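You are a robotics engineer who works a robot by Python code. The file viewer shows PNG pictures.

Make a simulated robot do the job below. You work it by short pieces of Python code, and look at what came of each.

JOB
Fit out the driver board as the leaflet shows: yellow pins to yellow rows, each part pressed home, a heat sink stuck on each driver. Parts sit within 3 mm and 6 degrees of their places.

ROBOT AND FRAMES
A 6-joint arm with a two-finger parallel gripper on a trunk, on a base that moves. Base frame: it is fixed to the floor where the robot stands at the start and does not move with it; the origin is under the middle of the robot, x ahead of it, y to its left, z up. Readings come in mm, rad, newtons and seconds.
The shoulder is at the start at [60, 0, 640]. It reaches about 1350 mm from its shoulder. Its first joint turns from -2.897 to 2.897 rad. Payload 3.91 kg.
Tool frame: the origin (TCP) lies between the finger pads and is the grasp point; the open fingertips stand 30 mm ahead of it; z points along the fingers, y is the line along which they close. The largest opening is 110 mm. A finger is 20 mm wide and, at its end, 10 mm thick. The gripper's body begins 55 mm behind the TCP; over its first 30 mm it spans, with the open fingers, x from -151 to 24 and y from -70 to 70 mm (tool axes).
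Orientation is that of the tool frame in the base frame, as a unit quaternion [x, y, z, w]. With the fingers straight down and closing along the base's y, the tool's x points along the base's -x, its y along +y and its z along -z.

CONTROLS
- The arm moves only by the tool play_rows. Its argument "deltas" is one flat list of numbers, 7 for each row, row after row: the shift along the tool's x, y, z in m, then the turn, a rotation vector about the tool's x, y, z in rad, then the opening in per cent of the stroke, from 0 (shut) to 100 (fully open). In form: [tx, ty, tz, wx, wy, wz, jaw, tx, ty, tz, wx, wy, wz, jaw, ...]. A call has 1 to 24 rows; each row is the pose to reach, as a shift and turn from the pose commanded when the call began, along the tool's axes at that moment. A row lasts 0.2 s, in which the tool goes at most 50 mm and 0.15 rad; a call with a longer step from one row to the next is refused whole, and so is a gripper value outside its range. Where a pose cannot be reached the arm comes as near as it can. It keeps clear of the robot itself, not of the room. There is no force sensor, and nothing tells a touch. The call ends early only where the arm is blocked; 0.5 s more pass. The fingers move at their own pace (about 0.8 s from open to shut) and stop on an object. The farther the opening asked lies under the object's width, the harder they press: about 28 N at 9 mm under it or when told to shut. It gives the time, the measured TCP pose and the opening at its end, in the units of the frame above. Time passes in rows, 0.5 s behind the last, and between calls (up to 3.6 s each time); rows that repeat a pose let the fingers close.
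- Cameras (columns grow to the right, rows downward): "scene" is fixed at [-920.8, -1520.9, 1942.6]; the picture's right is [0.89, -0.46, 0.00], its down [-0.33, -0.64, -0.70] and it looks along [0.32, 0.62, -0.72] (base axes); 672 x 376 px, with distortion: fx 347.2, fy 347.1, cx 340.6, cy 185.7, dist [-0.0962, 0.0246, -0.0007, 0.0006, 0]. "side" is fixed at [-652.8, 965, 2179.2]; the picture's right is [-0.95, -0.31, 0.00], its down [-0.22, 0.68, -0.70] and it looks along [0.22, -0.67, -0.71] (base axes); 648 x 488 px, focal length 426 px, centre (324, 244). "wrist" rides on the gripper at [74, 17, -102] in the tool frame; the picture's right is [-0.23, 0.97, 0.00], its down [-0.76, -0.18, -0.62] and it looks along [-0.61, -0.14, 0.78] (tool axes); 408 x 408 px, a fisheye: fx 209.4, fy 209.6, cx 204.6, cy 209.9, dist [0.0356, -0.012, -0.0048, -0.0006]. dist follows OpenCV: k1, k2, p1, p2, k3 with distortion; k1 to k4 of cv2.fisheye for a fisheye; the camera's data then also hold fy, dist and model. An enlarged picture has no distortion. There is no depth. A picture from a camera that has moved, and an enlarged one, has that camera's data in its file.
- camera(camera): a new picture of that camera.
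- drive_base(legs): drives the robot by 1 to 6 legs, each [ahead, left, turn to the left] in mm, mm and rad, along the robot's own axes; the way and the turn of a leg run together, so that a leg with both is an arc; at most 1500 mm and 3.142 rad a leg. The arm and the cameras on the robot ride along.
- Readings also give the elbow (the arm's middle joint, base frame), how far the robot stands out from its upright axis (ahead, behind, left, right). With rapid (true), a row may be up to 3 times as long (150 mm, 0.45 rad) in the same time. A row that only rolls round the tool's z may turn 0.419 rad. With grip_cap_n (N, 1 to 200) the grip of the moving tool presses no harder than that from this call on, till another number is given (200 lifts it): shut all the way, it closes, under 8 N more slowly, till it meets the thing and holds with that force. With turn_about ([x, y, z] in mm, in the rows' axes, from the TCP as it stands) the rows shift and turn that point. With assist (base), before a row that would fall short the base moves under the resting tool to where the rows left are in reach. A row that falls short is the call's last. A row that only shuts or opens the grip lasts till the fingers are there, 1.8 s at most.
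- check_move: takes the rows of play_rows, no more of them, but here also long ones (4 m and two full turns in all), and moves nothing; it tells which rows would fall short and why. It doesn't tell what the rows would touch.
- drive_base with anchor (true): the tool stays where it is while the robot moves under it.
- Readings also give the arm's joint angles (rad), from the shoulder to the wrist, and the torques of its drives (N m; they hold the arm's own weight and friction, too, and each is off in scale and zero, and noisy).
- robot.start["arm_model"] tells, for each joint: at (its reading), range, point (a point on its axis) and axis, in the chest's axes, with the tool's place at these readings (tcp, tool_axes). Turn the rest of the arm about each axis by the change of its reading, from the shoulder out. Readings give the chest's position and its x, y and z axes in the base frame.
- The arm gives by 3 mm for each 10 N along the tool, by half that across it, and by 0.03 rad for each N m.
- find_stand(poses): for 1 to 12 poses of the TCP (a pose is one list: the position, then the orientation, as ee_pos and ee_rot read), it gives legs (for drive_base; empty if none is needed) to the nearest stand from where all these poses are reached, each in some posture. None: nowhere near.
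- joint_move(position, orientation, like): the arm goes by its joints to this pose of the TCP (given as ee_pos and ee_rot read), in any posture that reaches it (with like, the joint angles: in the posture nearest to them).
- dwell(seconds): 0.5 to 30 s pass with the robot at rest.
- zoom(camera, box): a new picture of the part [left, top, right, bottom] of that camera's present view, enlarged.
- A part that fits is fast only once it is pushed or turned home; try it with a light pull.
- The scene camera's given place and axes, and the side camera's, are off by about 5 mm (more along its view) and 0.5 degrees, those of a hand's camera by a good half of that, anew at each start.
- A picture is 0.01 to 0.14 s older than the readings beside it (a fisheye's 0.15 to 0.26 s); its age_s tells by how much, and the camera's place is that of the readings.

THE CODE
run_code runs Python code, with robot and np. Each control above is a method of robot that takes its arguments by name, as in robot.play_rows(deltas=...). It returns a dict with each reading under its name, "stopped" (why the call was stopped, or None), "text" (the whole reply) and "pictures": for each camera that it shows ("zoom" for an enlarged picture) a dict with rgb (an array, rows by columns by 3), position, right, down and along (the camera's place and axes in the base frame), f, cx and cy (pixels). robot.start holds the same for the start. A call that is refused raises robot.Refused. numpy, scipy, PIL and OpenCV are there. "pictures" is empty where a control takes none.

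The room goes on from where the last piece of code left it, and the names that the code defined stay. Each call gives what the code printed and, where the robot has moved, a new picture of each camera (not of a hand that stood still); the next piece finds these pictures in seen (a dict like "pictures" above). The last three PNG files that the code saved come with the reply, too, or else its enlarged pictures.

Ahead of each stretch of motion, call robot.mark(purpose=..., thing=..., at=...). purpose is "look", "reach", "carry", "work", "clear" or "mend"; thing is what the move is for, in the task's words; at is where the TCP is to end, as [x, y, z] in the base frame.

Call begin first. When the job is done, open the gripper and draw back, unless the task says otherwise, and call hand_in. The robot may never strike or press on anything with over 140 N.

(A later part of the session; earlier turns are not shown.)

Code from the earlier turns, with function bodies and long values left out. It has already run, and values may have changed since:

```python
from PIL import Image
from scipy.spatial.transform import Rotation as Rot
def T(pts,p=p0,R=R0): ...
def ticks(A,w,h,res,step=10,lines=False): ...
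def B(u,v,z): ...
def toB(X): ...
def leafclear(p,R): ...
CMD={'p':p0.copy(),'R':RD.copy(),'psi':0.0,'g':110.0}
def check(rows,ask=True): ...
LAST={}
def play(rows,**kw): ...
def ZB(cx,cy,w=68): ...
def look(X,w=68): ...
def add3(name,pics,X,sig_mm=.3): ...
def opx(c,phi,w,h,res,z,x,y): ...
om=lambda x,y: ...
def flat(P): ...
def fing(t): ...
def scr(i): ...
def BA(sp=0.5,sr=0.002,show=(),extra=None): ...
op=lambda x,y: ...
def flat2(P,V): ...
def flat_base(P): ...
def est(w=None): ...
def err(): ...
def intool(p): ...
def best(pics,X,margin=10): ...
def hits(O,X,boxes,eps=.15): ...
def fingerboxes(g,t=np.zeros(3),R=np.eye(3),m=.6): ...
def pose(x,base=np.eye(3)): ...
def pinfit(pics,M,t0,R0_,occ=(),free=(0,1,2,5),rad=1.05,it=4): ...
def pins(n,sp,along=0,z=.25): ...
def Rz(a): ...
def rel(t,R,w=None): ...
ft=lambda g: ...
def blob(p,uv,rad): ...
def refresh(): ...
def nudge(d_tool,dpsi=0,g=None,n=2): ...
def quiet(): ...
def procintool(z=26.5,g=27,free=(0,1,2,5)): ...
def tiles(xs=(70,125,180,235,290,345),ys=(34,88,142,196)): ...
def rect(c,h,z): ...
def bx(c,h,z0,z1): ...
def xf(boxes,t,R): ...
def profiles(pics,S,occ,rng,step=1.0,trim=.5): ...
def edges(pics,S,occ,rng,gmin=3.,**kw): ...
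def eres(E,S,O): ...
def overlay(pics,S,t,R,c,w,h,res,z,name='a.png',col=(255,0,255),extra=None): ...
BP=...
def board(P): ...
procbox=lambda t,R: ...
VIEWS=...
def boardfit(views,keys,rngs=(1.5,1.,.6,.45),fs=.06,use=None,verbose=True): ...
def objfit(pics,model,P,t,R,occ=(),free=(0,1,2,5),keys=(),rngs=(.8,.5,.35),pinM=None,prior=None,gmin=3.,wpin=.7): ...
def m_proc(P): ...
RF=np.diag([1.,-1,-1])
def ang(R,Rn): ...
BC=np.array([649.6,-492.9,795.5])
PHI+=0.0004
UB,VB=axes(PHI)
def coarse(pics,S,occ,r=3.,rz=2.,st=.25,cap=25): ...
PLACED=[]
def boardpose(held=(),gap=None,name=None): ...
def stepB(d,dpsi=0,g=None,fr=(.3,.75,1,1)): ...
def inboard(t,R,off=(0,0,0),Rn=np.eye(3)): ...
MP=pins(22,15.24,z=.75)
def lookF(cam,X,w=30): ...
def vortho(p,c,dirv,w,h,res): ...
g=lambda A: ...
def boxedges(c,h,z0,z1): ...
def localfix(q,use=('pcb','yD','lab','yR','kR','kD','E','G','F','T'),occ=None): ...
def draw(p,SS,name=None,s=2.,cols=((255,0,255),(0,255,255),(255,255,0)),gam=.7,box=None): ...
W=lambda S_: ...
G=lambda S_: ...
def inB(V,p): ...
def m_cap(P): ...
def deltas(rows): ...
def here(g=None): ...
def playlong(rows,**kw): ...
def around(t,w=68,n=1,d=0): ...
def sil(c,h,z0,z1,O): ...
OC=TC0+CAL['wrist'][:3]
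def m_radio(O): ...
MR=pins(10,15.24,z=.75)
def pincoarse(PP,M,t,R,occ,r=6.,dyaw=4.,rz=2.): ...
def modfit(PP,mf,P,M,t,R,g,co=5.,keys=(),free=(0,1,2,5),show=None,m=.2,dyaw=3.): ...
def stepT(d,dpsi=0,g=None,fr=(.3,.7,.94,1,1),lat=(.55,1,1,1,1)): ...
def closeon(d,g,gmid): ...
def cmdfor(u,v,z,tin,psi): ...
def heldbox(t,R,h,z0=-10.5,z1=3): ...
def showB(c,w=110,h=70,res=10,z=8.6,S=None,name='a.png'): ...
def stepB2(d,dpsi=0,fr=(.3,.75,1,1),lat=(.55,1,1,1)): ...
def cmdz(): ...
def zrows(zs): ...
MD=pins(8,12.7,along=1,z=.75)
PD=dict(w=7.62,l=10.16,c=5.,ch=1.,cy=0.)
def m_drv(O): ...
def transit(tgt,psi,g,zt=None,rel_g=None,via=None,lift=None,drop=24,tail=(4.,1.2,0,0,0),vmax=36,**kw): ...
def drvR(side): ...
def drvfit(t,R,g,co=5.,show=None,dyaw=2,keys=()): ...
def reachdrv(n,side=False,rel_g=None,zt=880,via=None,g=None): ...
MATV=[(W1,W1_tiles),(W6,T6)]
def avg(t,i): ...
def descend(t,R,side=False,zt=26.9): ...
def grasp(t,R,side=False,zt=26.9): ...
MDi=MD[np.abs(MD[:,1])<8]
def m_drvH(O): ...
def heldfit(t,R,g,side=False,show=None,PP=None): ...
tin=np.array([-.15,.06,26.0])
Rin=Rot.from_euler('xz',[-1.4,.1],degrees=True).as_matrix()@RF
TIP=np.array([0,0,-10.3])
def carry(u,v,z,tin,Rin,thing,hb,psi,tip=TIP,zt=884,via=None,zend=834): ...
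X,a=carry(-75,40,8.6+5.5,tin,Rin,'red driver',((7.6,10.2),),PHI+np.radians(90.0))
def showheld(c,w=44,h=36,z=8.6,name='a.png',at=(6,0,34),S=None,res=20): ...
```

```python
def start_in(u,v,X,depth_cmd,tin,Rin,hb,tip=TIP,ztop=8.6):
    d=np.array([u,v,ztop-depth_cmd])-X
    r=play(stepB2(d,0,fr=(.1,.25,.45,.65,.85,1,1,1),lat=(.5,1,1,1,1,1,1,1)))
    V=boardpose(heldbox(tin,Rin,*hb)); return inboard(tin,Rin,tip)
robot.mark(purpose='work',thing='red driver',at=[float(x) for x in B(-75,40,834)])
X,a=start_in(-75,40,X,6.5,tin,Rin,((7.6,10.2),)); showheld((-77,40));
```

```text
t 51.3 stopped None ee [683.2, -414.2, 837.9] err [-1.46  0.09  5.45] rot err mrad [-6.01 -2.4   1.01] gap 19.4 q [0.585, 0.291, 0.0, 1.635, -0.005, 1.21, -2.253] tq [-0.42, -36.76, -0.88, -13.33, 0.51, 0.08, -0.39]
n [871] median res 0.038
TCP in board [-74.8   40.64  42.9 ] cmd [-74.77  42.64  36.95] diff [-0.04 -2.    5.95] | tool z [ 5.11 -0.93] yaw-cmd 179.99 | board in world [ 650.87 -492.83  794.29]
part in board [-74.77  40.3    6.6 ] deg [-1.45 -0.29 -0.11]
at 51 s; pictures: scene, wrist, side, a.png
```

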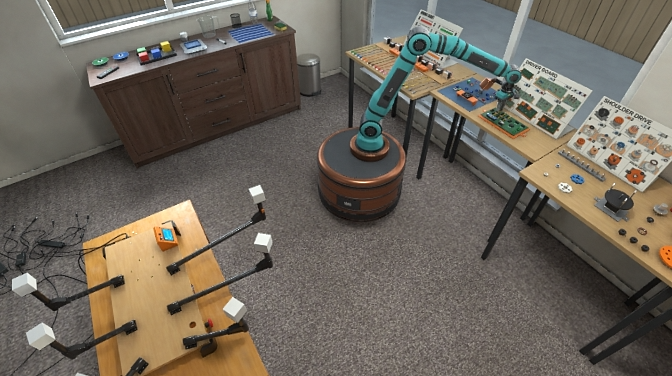

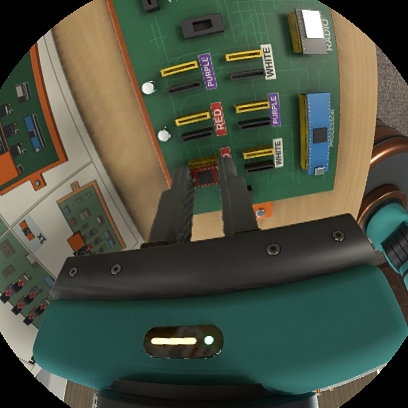

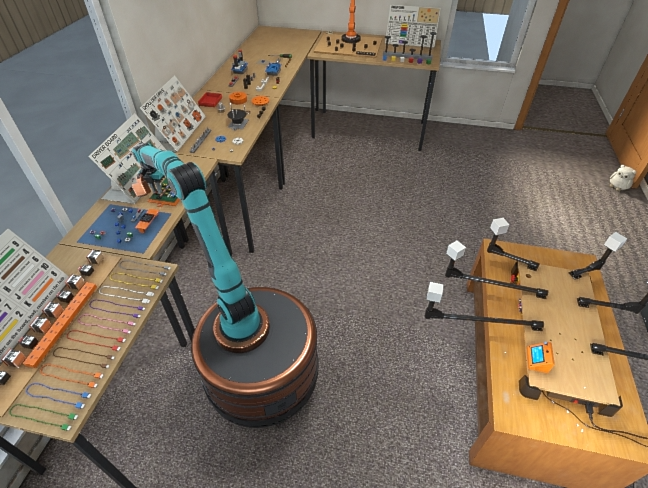

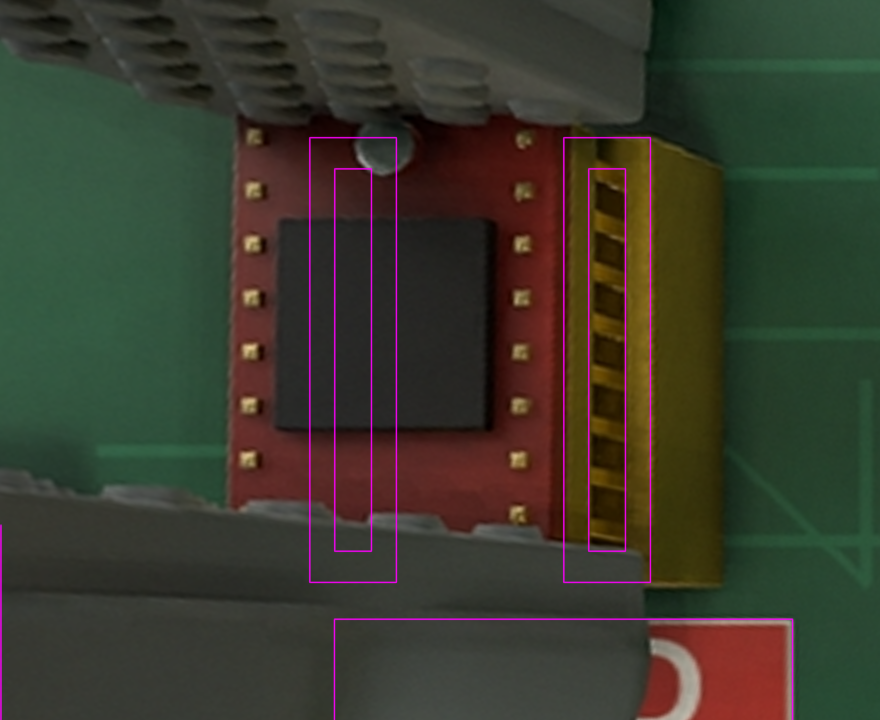

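```python
def press(zh,over=10,pull=1.0):
    z0=cmdz(); zb=zh-over; n=max(1,int(round((z0-zb)/2.8)))
    return play(zrows(list(np.linspace(z0,zb,n+1)[1:])+[zb]*3+[zh-over/2,zh+pull*.3,zh+pull,zh+pull]))
r=press(12.5+tin[2]); V=boardpose(heldbox(tin,Rin,(7.6,10.2))); inboard(tin,Rin)
t,R=heldfit(tin,Rin,19.4); inboard(t,R); showheld((-77,40));
# the two seated modules, seen free of the fingers
def seated(c,M,n=1):
    V=VIEWS['now']; t=V['t']+V['R']@np.r_[c,12.6]; PP=[intool(look(T(V['t']+V['R']@np.r_[c[0]+d,c[1],12.6],*est()),60)) for d in((0,) if n==1 else(-17,17))]
    t,R,j=pinfit(PP,M,t,V['R'],occ=fingerboxes(LAST['r']['finger_gap'],m=1),free=(0,1,2,5)); print(c,j['n'],round(j['rms'],3),end=' '); inboard(t,R); return PP
PPp=seated((-60,-45),MP,2); PPr=seated((12,-45),MR)
V=VIEWS['now']
def vface(PP,c,dirv,w,h,res):
    V=VIEWS['now']; Rm=V['R']@np.stack([dirv,[0,0,1],np.cross(dirv,[0,0,1])],1); return ticks(overlay(PP,None,V['t']+V['R']@np.array(c,float),Rm,(0,0),w,h,res,0,None),w,h,res,2 if w<40 else 4)
Image.fromarray(g(np.vstack([vface(PPp,(-60,-45+8.89,8.6),np.array([1.,0,0]),70,20,18),vface(PPr,(12,-45+8.89,8.6),np.array([1.,0,0]),70,20,18)]))).save('b.png')
```

```text
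t 53.4 stopped None ee [682.0, -414.3, 835.2] err [-2.66 -0.01  0.2 ] rot err mrad [-1.72  0.2   1.96] gap 19.4 q [0.586, 0.291, 0.0, 1.641, 0.0, 1.206, -2.257] tq [1.32, -49.8, -0.28, -21.62, -0.04, -0.2, -0.52]
n [884] median res 0.037
TCP in board [-74.8   40.38  39.18] cmd [-74.77  42.64  39.5 ] diff [-0.04 -2.26 -0.32] | tool z [5.11 1.56] yaw-cmd 179.97 | board in world [ 650.98 -491.83  794.26]
part in board [-74.82  40.36  13.18] deg [-1.31 -0.29 -0.14]
held [ 0.27  0.2  25.11] pins only [-0.22  0.05 26.08] deg [-1.96 -0.    0.09] [-1.5  -0.    0.16] 12 0.022 0.043
part in board [-74.65  40.3   13.58] deg [-1.87 -0.29 -0.13]
(-60, -45) 44 0.039 part in board [-59.81 -44.96  12.69] deg [-0.   -0.    0.42]
(12, -45) 19 0.056 part in board [ 12.2  -44.81  12.83] deg [ 0.    0.   -0.28]
at 53 s; pictures: scene, wrist, side, a.png, b.png
```

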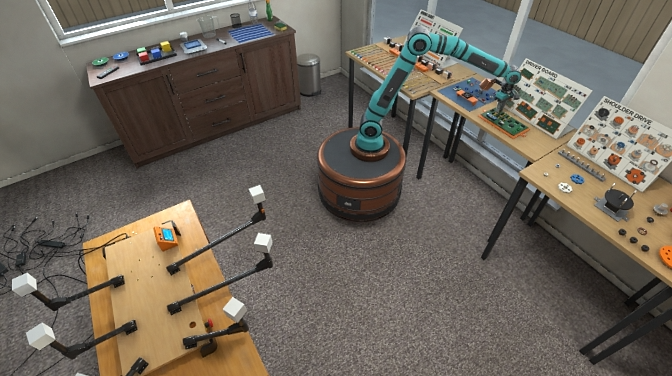

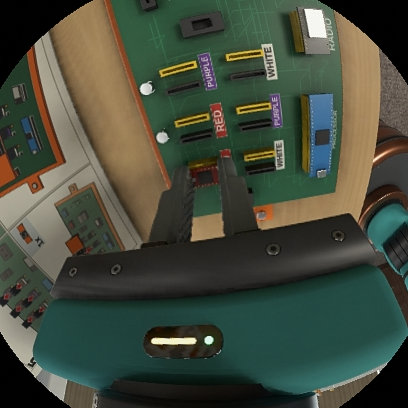

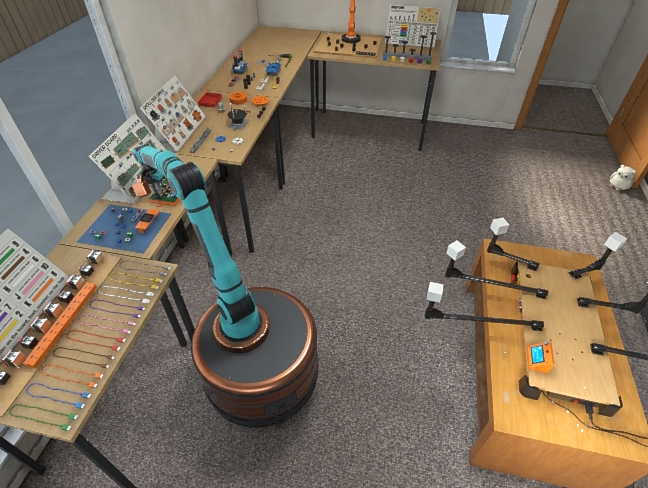

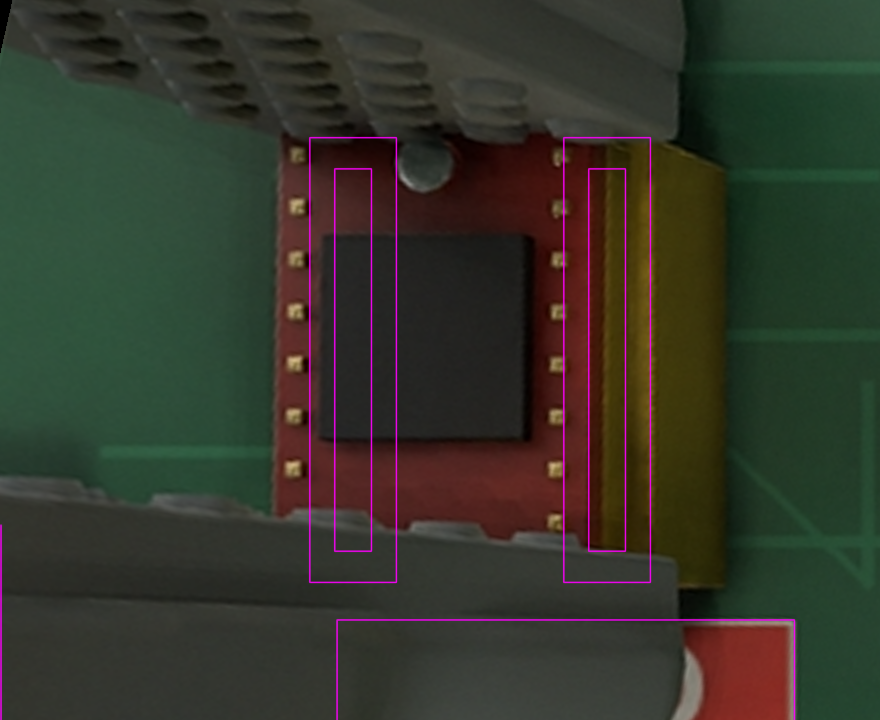

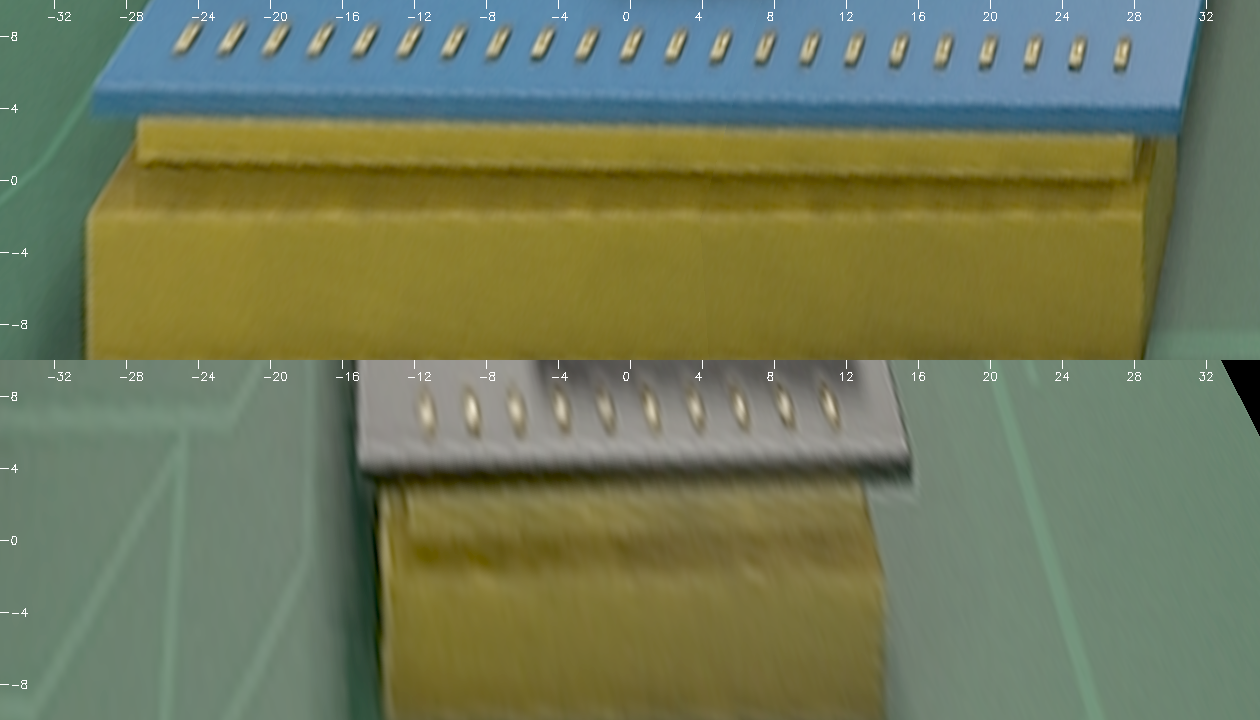

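```python
def thumb(ztop,open_g,over=9,du=0,dv=0,clear=3.5):
    p=CMD['p'][:2]+(du*UB+dv*VB)[:2]; zc=BC[2]+ztop+30; ps=CMD['psi']; z0=CMD['p'][2]
    rows=[here(open_g),np.r_[CMD['p'][:2],(z0+zc+clear)/2+.5,ps,open_g],np.r_[p,zc+clear,ps,open_g],np.r_[p,zc+clear,ps,open_g],np.r_[p,zc+clear,ps,2]]
    rows+=[np.r_[p,zc+z,ps,2] for z in(1,-2,-5,-over+1,-over,-over,-over,-over)]
    return play(np.array(rows))
r=thumb(14.5,26,over=9.5)
V=boardpose(); showheld((-77,40));
```

```text
t 56.8 stopped None ee [683.5, -413.7, 839.9] err [-1.16  0.59  9.4 ] rot err mrad [ 0.03 -0.37  1.96] gap 0.1 q [0.586, 0.295, 0.0, 1.63, 0.0, 1.215, -2.258] tq [1.13, -32.25, -0.46, -10.78, -0.21, -0.42, -0.57]
n [924] median res 0.036
TCP in board [-74.72  41.38  43.55] cmd [-74.77  42.64  35.  ] diff [ 0.04 -1.26  8.55] | tool z [-0.33 -1.15] yaw-cmd -179.98 | board in world [ 651.32 -492.98  793.46]
at 57 s; pictures: scene, wrist, side, a.png
```

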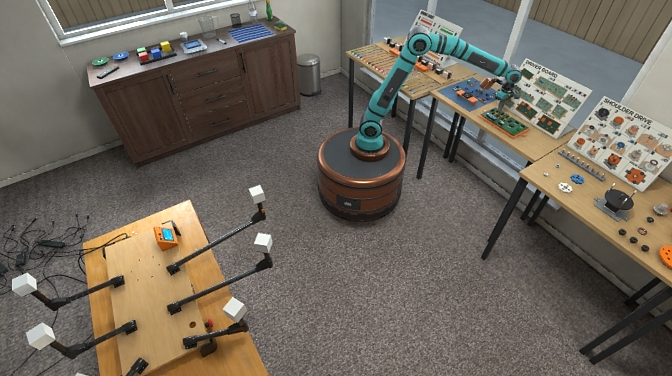

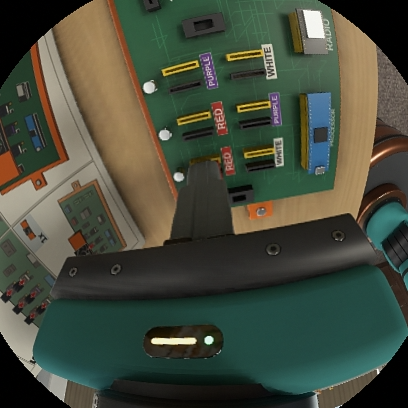

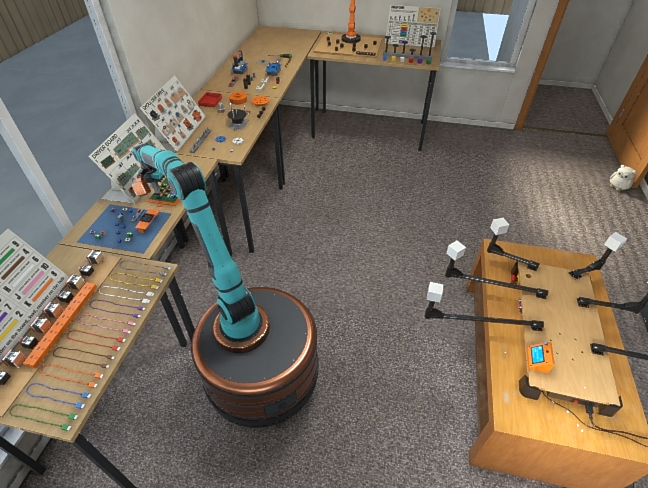

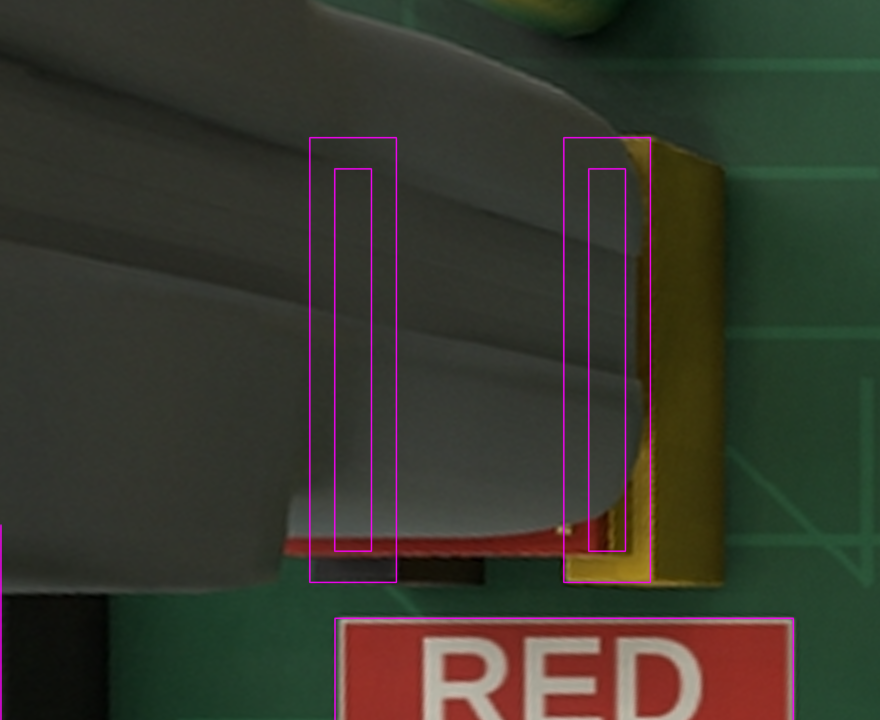

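```python
PLACED.append(bx((-75,40),(7.7,10.2),8.6,13.8))
t,R,i=reachdrv('dR2')
```

```text
rows 20 max step 31.2 mm 0.006 rad leaflet {'body': 50, 'box': 76, 'cam': 89, 'wrist': 72}
t 60.9 stopped None ee [772.5, -86.4, 832.2] err [-1.41  0.68  1.4 ] rot err mrad [ 3.66 -0.06  4.13] gap 29.0 q [0.122, 0.246, 0.0, 1.707, 0.005, 1.187, -1.728] tq [2.12, -42.7, -0.8, -18.76, -0.02, 0.11, -0.52]
in tool [ 0.85 -0.25 40.43] pins only [ 0.64 -0.35 40.98] deg [0.   0.   0.42] 78 16 0.031 0.008
at 61 s; pictures: scene, wrist, side, a.png
```

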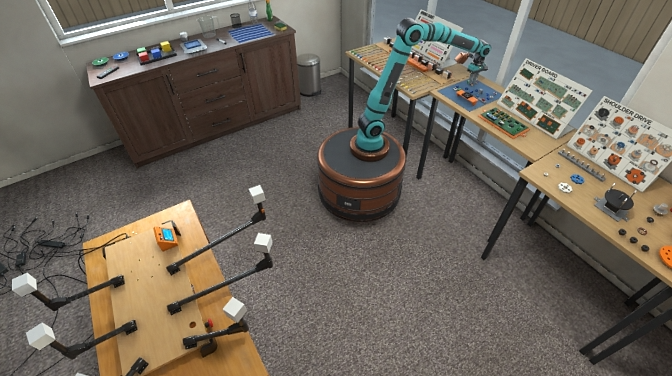

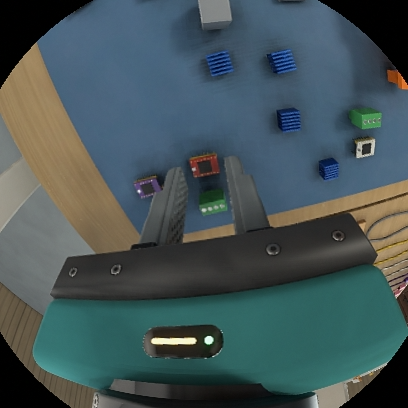

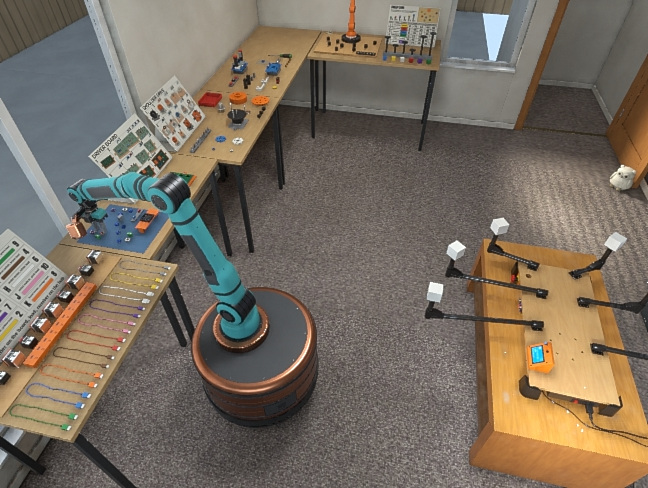

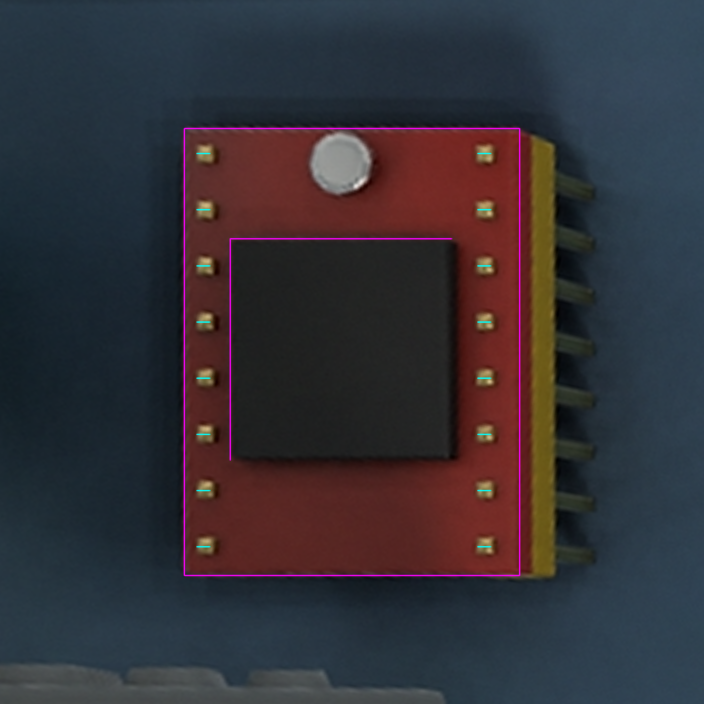

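```python
MATV.append((LAST['w'],tiles(xs=(142,196,250,304),ys=(34,88,142,196))))
def avg(t,i): return .3*t+.7*i['tp']
t,R=descend(avg(t,i),R,zt=27.0)
def grasp(t,R,side=False,zt=27.0):
    d=t-[0,0,zt]; assert np.abs(d).max()<2, d
    d=np.array([0,d[1]*.8 if abs(d[1])>.35 else 0,(d[2]-1 if d[2]>1.2 else d[2] if d[2]<-.3 else 0)]); w=15.24 if side else 20.32
    a=np.r_[CMD['p']+CMD['R']@d,CMD['psi'],0]; rows=np.array([a]*4); rows[:,4]=[w+4.2,w+1,w-2.5,w-10]
    r=play(rows); return heldfit(np.r_[t[0],0,zt],drvR(side),r['finger_gap'],side,show=1)
tin,Rin=grasp(t,R)
```

```text
t 62.2 stopped None ee [772.9, -86.3, 820.3] err [-1.35  1.47  3.31] rot err mrad [3.75 0.72 2.51] gap 29.0 q [0.122, 0.253, 0.0, 1.723, 0.005, 1.164, -1.728] tq [1.21, -41.88, -0.61, -18.53, -0.07, 0.01, -0.59]
in tool [ 0.11 -0.21 27.09] pins only [-0.17 -0.32 27.74] deg [0.   0.   0.44] 78 16 0.029 0.011
t 63.5 stopped None ee [772.3, -86.1, 820.2] err [-1.95  1.67  3.21] rot err mrad [-0.39 -3.09  3.99] gap 19.2 q [0.122, 0.251, 0.0, 1.726, 0.002, 1.157, -1.726] tq [1.31, -42.65, -0.92, -18.19, -0.08, -0.09, -0.51]
held [ 0.63  0.13 25.97] pins only [ 0.3   0.03 26.62] deg [-1.56  0.    0.25] [-1.27  0.    0.32] 12 0.016 0.037
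at 63 s; pictures: scene, wrist, side, a.png
```

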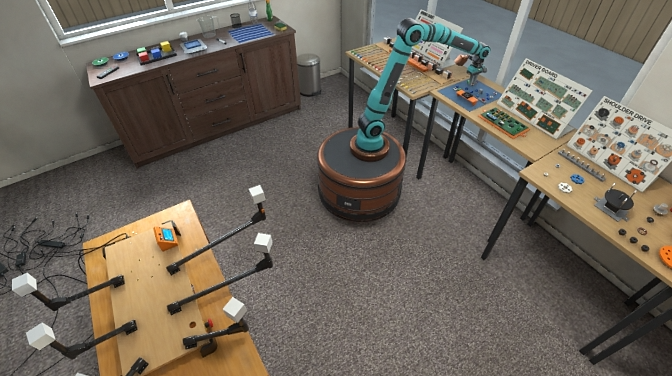

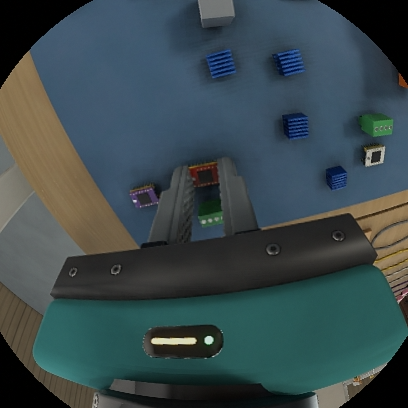

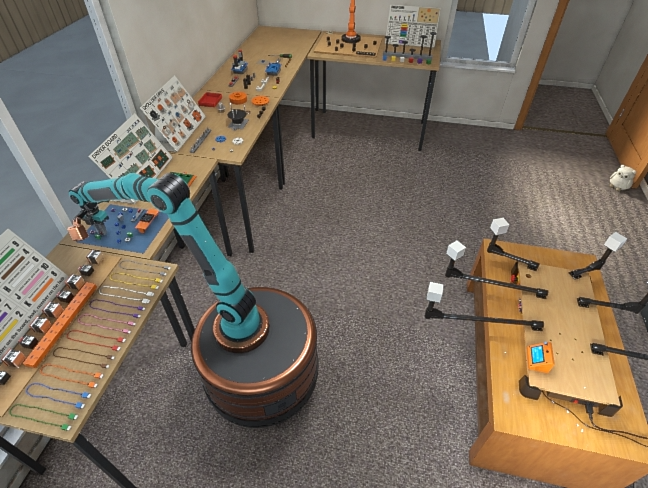

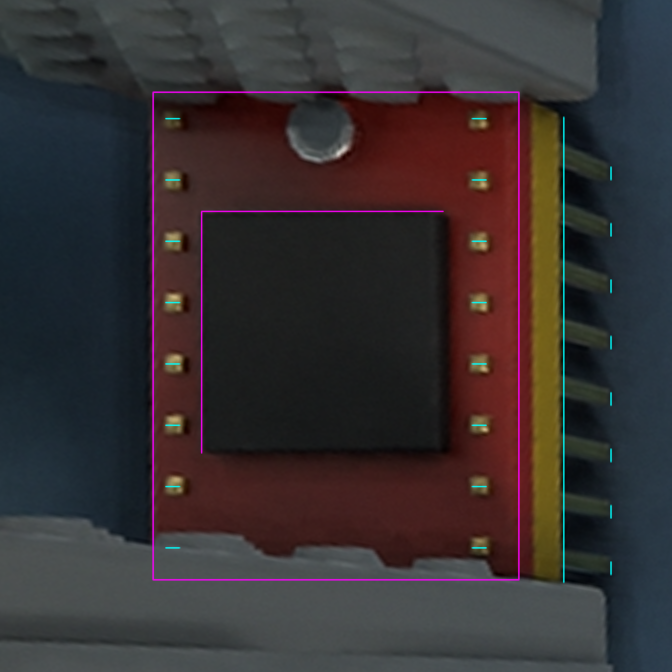

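```python
tin=np.array([.33,.05,26.55]); Rin=Rot.from_euler('xz',[-1.1,.3],degrees=True).as_matrix()@RF
HB=((7.6,10.2),)
X,a=carry(-41,40,8.6+5.5,tin,Rin,'red driver',HB,PHI+np.radians(90.2),zt=872); showheld((-43,40));
```

```text
rows 20 max step 32.5 mm 0.006 rad leaflet {'body': 42, 'box': 68, 'cam': 83, 'wrist': 67}
t 67.5 stopped None ee [686.6, -448.0, 847.9] err [-1.06 -0.41  3.05] rot err mrad [ 1.72 -0.82 -4.6 ] gap 19.2 q [0.621, 0.325, 0.0, 1.571, 0.003, 1.246, -2.293] tq [0.93, -47.39, -0.06, -18.31, -0.11, -0.03, -0.72]
n [811] median res 0.041
TCP in board [-40.87  40.45  51.67] cmd [-41.33  42.35  49.35] diff [ 0.46 -1.89  2.32] | tool z [-3.77 -1.62] yaw-cmd 179.75 | board in world [ 652.12 -493.18  794.5 ]
part in board [-40.68  40.15  14.82] deg [-1.19  0.22 -0.34]
at 68 s; pictures: scene, wrist, side, a.png
```

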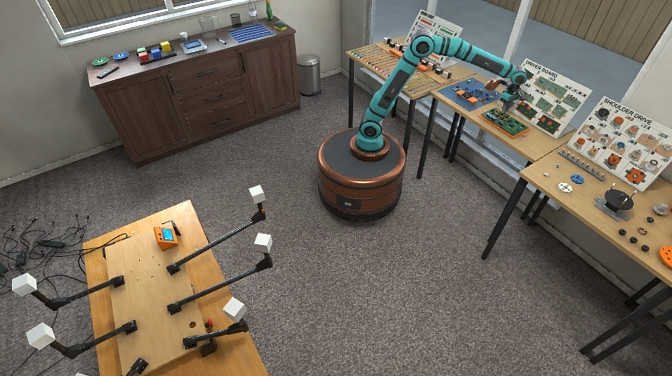

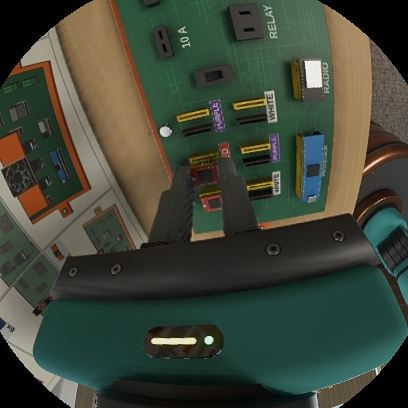

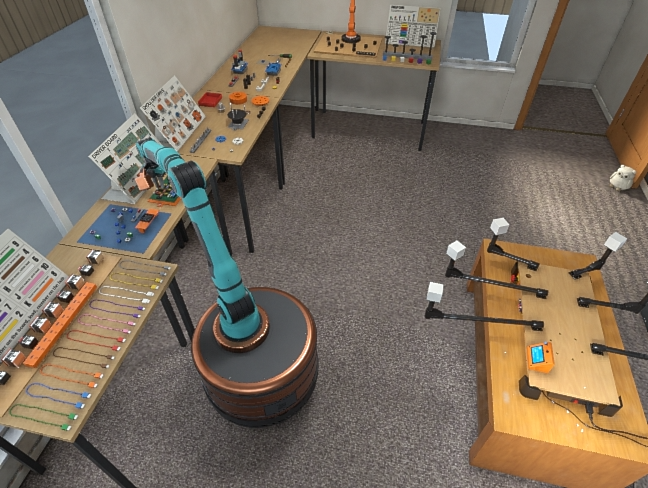

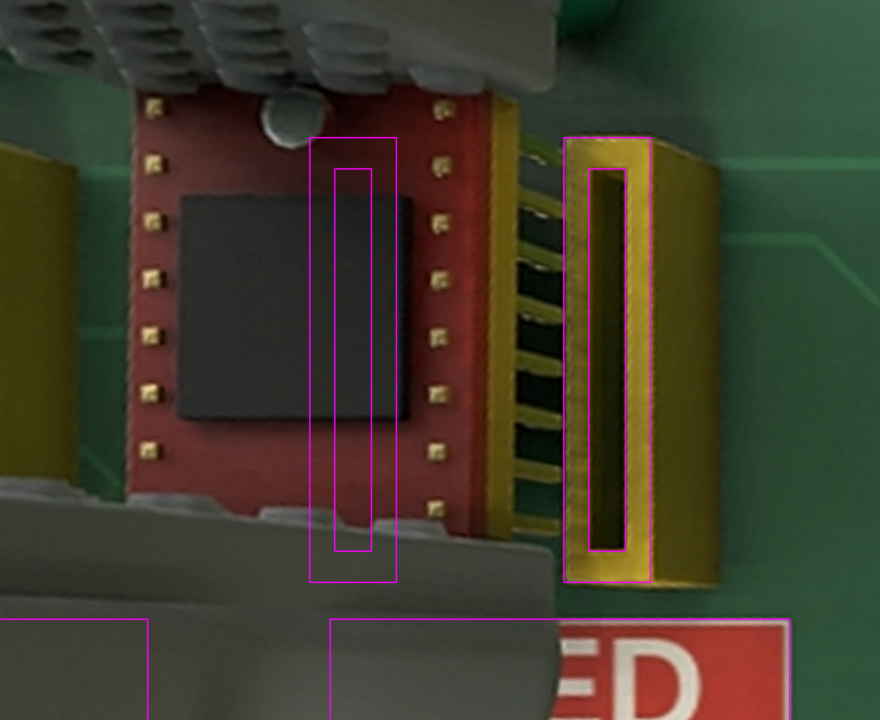

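```python
def insert(u,v,X,tin,Rin,thing,hb=HB,tip=TIP,top=12.55,over=10.5):
    robot.mark(purpose='work',thing=thing,at=[float(x) for x in B(u,v,BC[2]+top+tin[2])])
    X,a=start_in(u,v,X,7.5,tin,Rin,hb,tip)
    if X[2]>7.4 or np.hypot(X[0]-u,X[1]-v)>1.0: print('NOT ENTERED'); return False
    r=press(top+tin[2],over=over,pull=.7); V=boardpose(heldbox(tin,Rin,*hb)); inboard(tin,Rin); return True
ok=insert(-41,40,X,tin,Rin,'red driver')
t,R=heldfit(tin,Rin,19.2); inboard(t,R); showheld((-43,40));
```

```text
t 69.2 stopped None ee [684.9, -446.8, 838.9] err [-2.59  0.49  7.77] rot err mrad [ 0.75 -2.29 -3.63] gap 19.2 q [0.621, 0.328, 0.0, 1.585, 0.002, 1.225, -2.292] tq [0.25, -37.49, -1.34, -12.39, 0.27, 0.22, -0.59]
n [783] median res 0.042
TCP in board [-41.24  39.82  42.55] cmd [-41.65  42.2   35.63] diff [ 0.4  -2.38  6.92] | tool z [-1.04  1.3 ] yaw-cmd 179.75 | board in world [ 650.72 -492.24  794.26]
part in board [-40.95  39.62   5.7 ] deg [-1.03  0.06 -0.35]
t 71.3 stopped None ee [686.1, -448.4, 834.9] err [-1.39 -1.11 -0.4 ] rot err mrad [ 1.43 -1.99 -4.11] gap 19.2 q [0.621, 0.328, 0.0, 1.59, 0.002, 1.222, -2.293] tq [-0.47, -50.29, -0.81, -19.76, 0.45, -0.15, -0.53]
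n [777] median res 0.047
TCP in board [-41.17  39.83  39.19] cmd [-41.65  42.2   39.8 ] diff [ 0.48 -2.37 -0.61] | tool z [-3.53  0.79] yaw-cmd 179.76 | board in world [ 650.89 -491.44  794.13]
part in board [-40.93  39.8   12.64] deg [-1.06  0.21 -0.34]
held [ 0.35  0.07 26.34] pins only [ 0.1  -0.   26.83] deg [-1.16 -0.    0.15] [-0.82 -0.    0.21] 12 0.018 0.043
part in board [-41.04  39.82  12.6 ] deg [-1.12  0.2  -0.19]
at 71 s; pictures: scene, wrist, side, a.png
```

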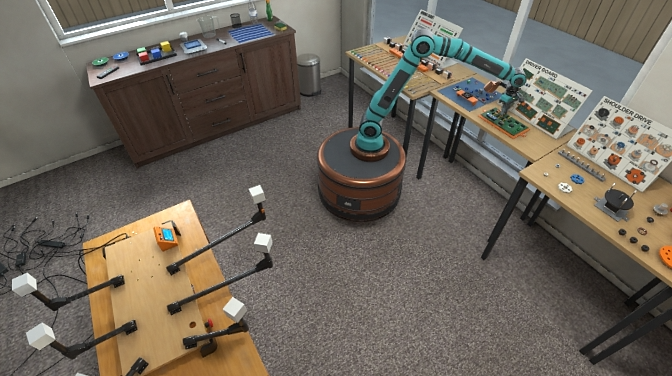

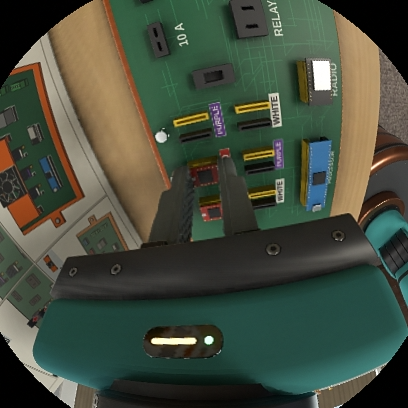

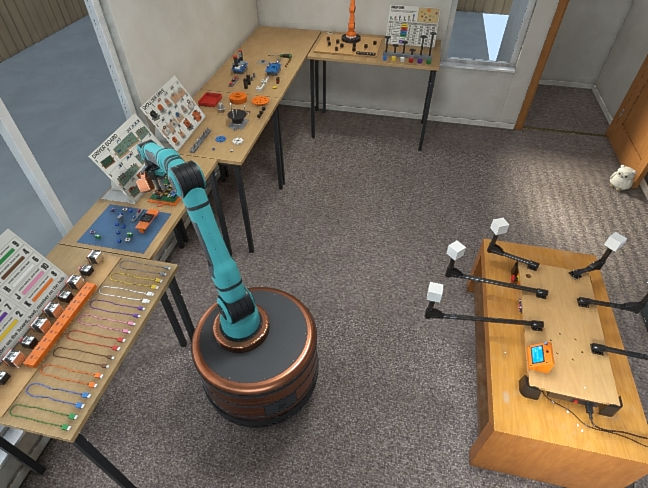

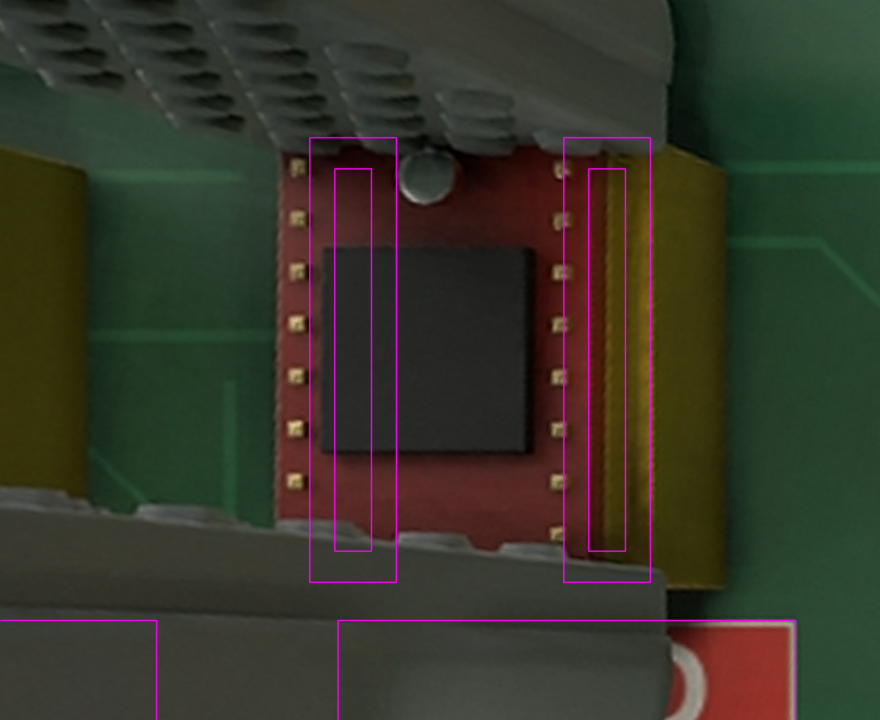

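```python
PLACED.append(bx((-41,40),(7.7,10.2),8.6,13.8))
t,R,i=reachdrv('dP1',rel_g=27,zt=872)
```

```text
rows 22 max step 31.9 mm 0.003 rad leaflet {'body': 29, 'box': 61, 'cam': 59, 'wrist': 45}
t 76.1 stopped None ee [822.2, -75.2, 834.8] err [-1.96  2.04  4.  ] rot err mrad [-0.46 -3.02 -1.5 ] gap 28.3 q [0.099, 0.323, 0.0, 1.599, 0.0, 1.215, -1.733] tq [0.47, -47.75, -0.48, -18.43, 0.03, -0.03, -0.49]
in tool [ 1.14  0.06 41.04] pins only [ 1.01 -0.02 41.5 ] deg [0.   0.   0.29] 78 16 0.047 0.01
at 76 s; pictures: scene, wrist, side, a.png
```

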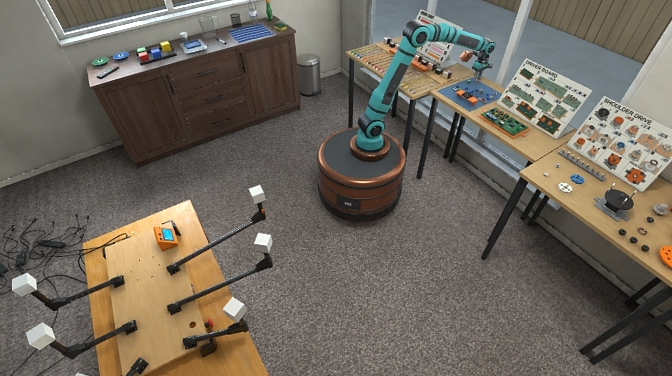

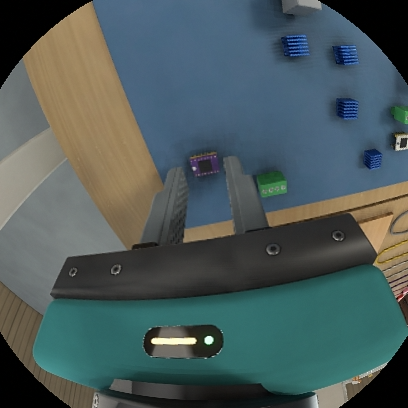

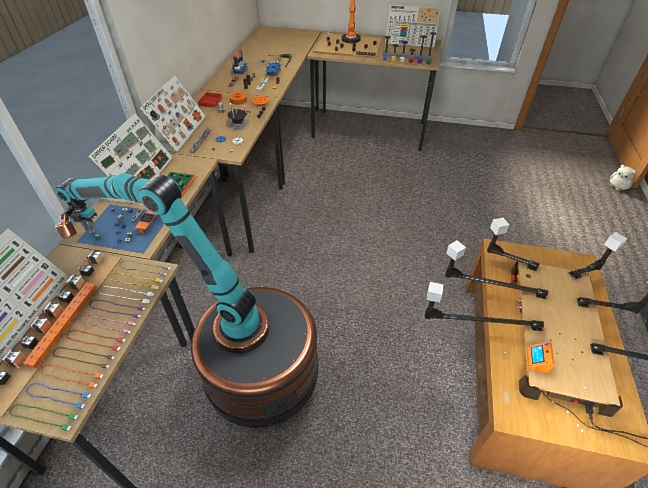

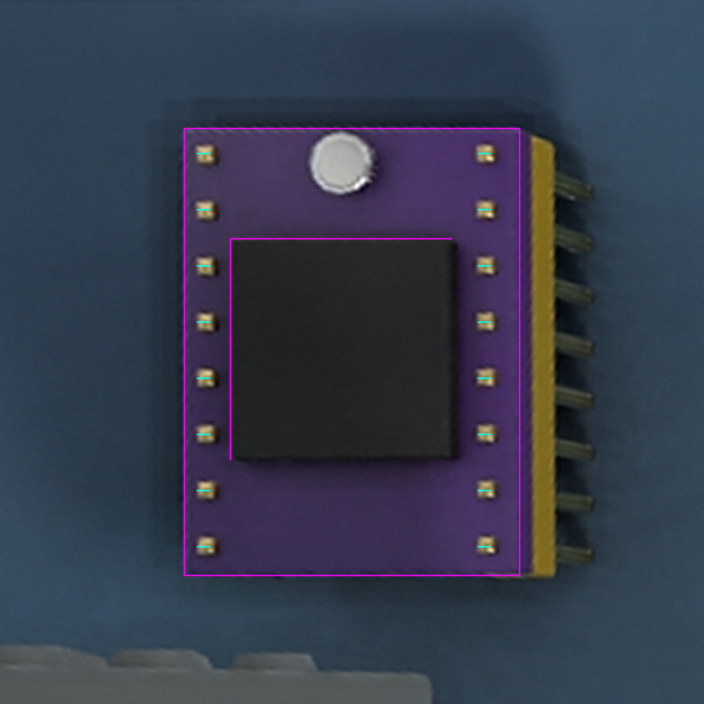

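```python
t,R=descend(avg(t,i),R,zt=27.4)
tin,Rin=grasp(t,R,zt=27.4)
```

```text
t 77.4 stopped None ee [821.1, -78.6, 819.5] err [-3.12 -0.3   2.66] rot err mrad [-1.37 -3.68 -0.75] gap 28.3 q [0.101, 0.328, 0.0, 1.618, 0.0, 1.19, -1.735] tq [1.18, -47.74, -1.28, -18.53, -0.09, -0.1, -0.63]
in tool [ 0.23 -0.97 26.11] pins only [-0.04 -1.09 26.75] deg [0.  0.  0.2] 78 16 0.038 0.015
t 78.6 stopped None ee [821.8, -75.7, 820.1] err [-3.26  2.54  2.42] rot err mrad [ 0.65 -0.89 -0.67] gap 19.4 q [0.099, 0.332, 0.0, 1.614, 0.002, 1.194, -1.735] tq [0.62, -48.55, -0.24, -18.98, -0.09, -0.07, -0.53]
held [ 0.85  0.17 26.26] pins only [ 0.58  0.08 26.8 ] deg [0.08 0.   0.05] [0.31 0.   0.16] 12 0.021 0.036
at 79 s; pictures: scene, wrist, side, a.png
```

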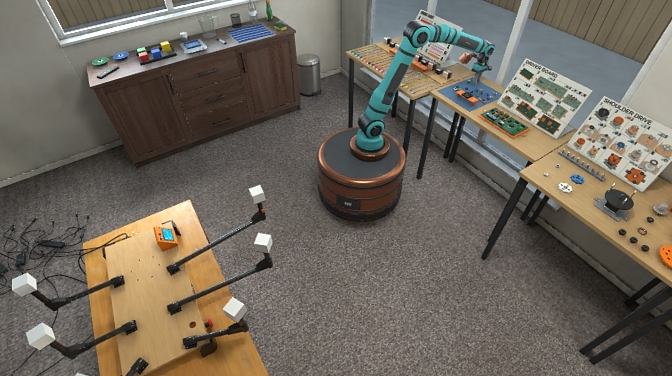

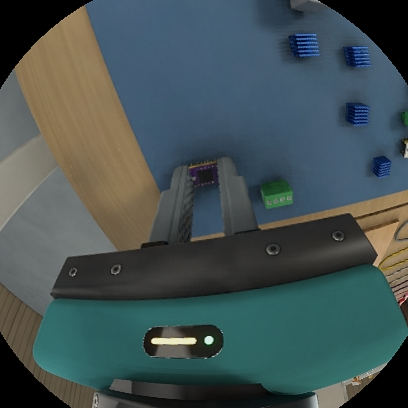

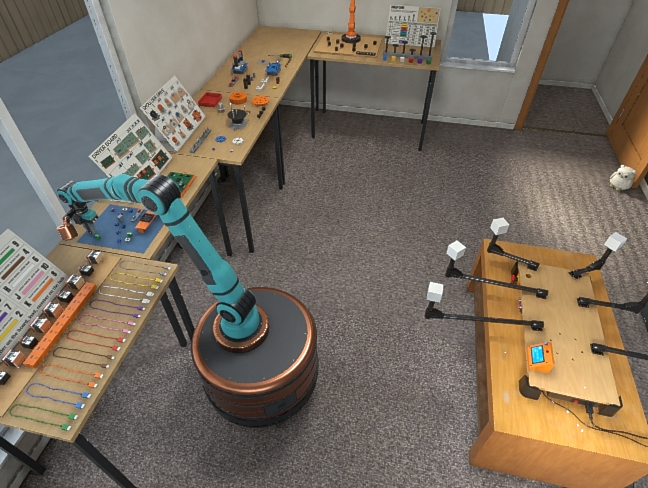

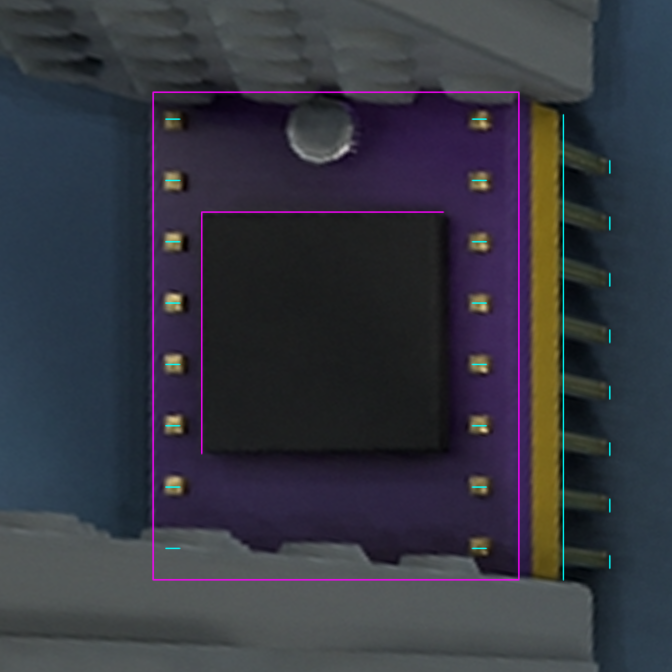

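```python
tin=np.array([.58,.08,26.8]); Rin=Rot.from_euler('xz',[.2,.12],degrees=True).as_matrix()@RF
DIFF=np.array([.2,-2.15,1.8])
X,a=carry(-7,40,8.6+5.5,tin,Rin,'purple driver',HB,PHI+np.radians(90.2),zt=874,via=[(B(-215,120,878),PHI+np.radians(89),CMD['g'])]); showheld((-9,40));
```

```text
rows 22 max step 32.1 mm 0.003 rad leaflet {'body': 33, 'box': 60, 'cam': 60, 'wrist': 54}
t 83.2 stopped None ee [689.9, -479.1, 846.7] err [-0.92  1.9   1.8 ] rot err mrad [ 1.78 -2.9   1.36] gap 19.4 q [0.653, 0.36, 0.0, 1.52, 0.003, 1.258, -2.33] tq [2.08, -48.99, -0.74, -19.37, 0.07, -0.03, -0.58]
n [718] median res 0.042
TCP in board [-8.11 40.23 51.23] cmd [-7.78 42.19 49.4 ] diff [-0.33 -1.96  1.83] | tool z [-3.21  2.43] yaw-cmd -179.97 | board in world [ 651.3  -492.92  795.07]
part in board [-7.64 40.28 14.13] deg [0.34 0.18 0.11]
at 83 s; pictures: scene, wrist, side, a.png
```

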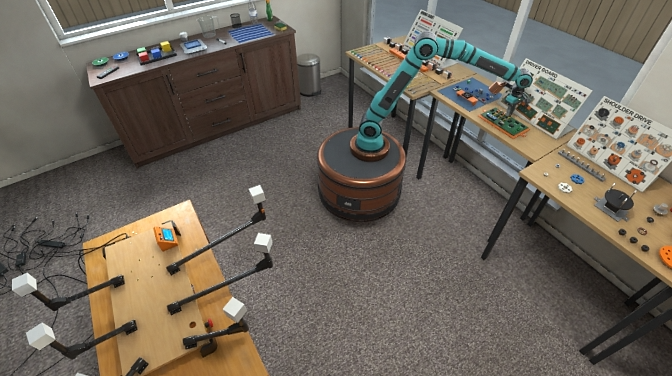

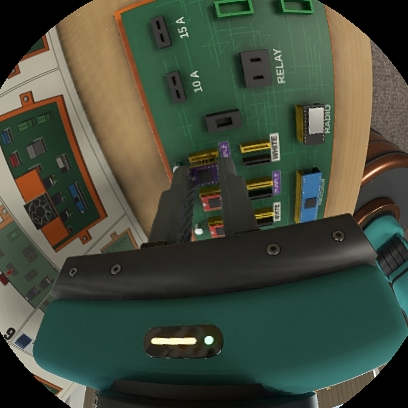

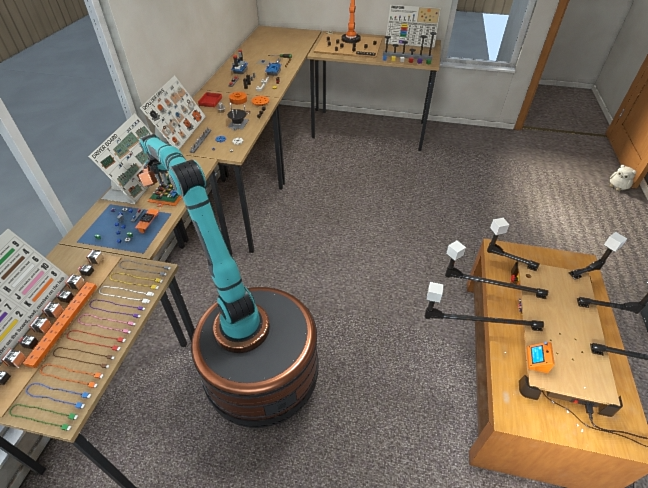

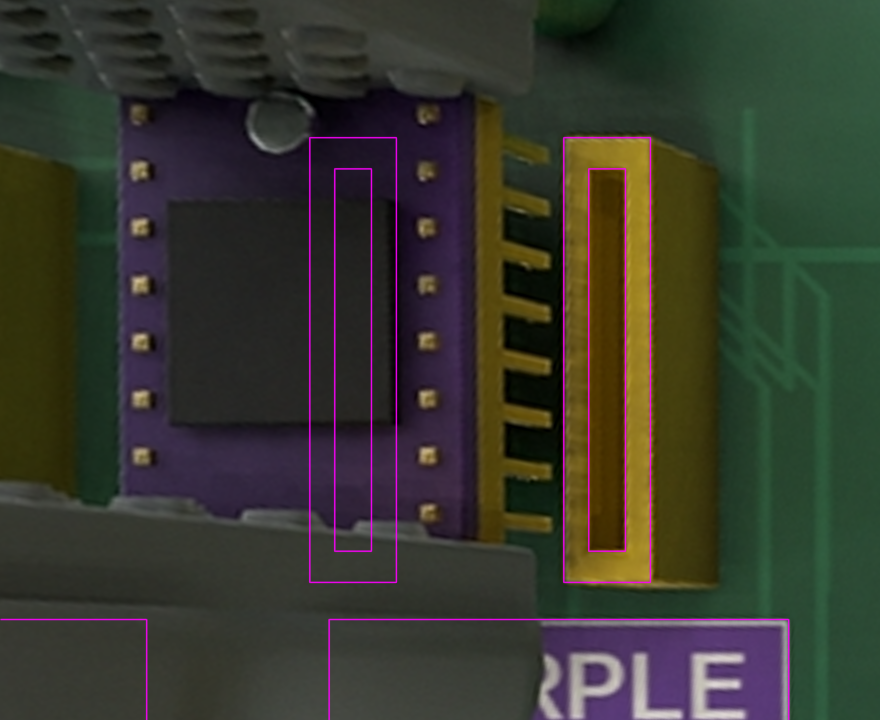

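```python
def damp(X,u,v,k=.7): return np.r_[u+(X[0]-u)*k,v+(X[1]-v)*k,X[2]]
ok=insert(-7,40,damp(X,-7,40),tin,Rin,'purple driver')
t,R=heldfit(tin,Rin,19.4); inboard(t,R); showheld((-9,40));
```

```text
t 84.8 stopped None ee [689.5, -480.8, 839.1] err [-1.17  0.66  7.23] rot err mrad [ 0.49 -4.37  2.66] gap 19.4 q [0.654, 0.363, 0.0, 1.532, 0.003, 1.241, -2.33] tq [0.38, -39.43, -0.74, -13.69, -0.25, 0.23, -0.53]
n [622] median res 0.043
TCP in board [-7.33 39.49 42.94] cmd [-7.33 42.   36.37] diff [-0.01 -2.51  6.57] | tool z [-1.16  5.13] yaw-cmd -179.98 | board in world [ 649.56 -491.83  796.32]
part in board [-6.8  39.64  5.84] deg [0.49 0.07 0.1 ]
t 87.1 stopped None ee [689.9, -481.2, 834.8] err [-0.77  0.26 -0.75] rot err mrad [-1.81 -2.72  1.06] gap 19.4 q [0.653, 0.363, 0.0, 1.536, 0.0, 1.237, -2.327] tq [-1.61, -54.21, -0.91, -20.89, 0.54, 0.29, -0.44]
n [591] median res 0.045
TCP in board [-7.41 39.77 39.23] cmd [-7.33 42.   40.05] diff [-0.09 -2.23 -0.82] | tool z [0.35 1.52] yaw-cmd 179.98 | board in world [ 650.9  -492.76  794.48]
part in board [-6.83 39.73 12.43] deg [ 0.29 -0.02  0.06]
held [ 0.47  0.08 26.57] pins only [ 0.42  0.06 26.65] deg [-0.33  0.    0.13] [-0.25  0.    0.16] 12 0.016 0.032
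part in board [-6.96 39.74 12.62] deg [-0.25 -0.02  0.05]
at 87 s; pictures: scene, wrist, side, a.png
```

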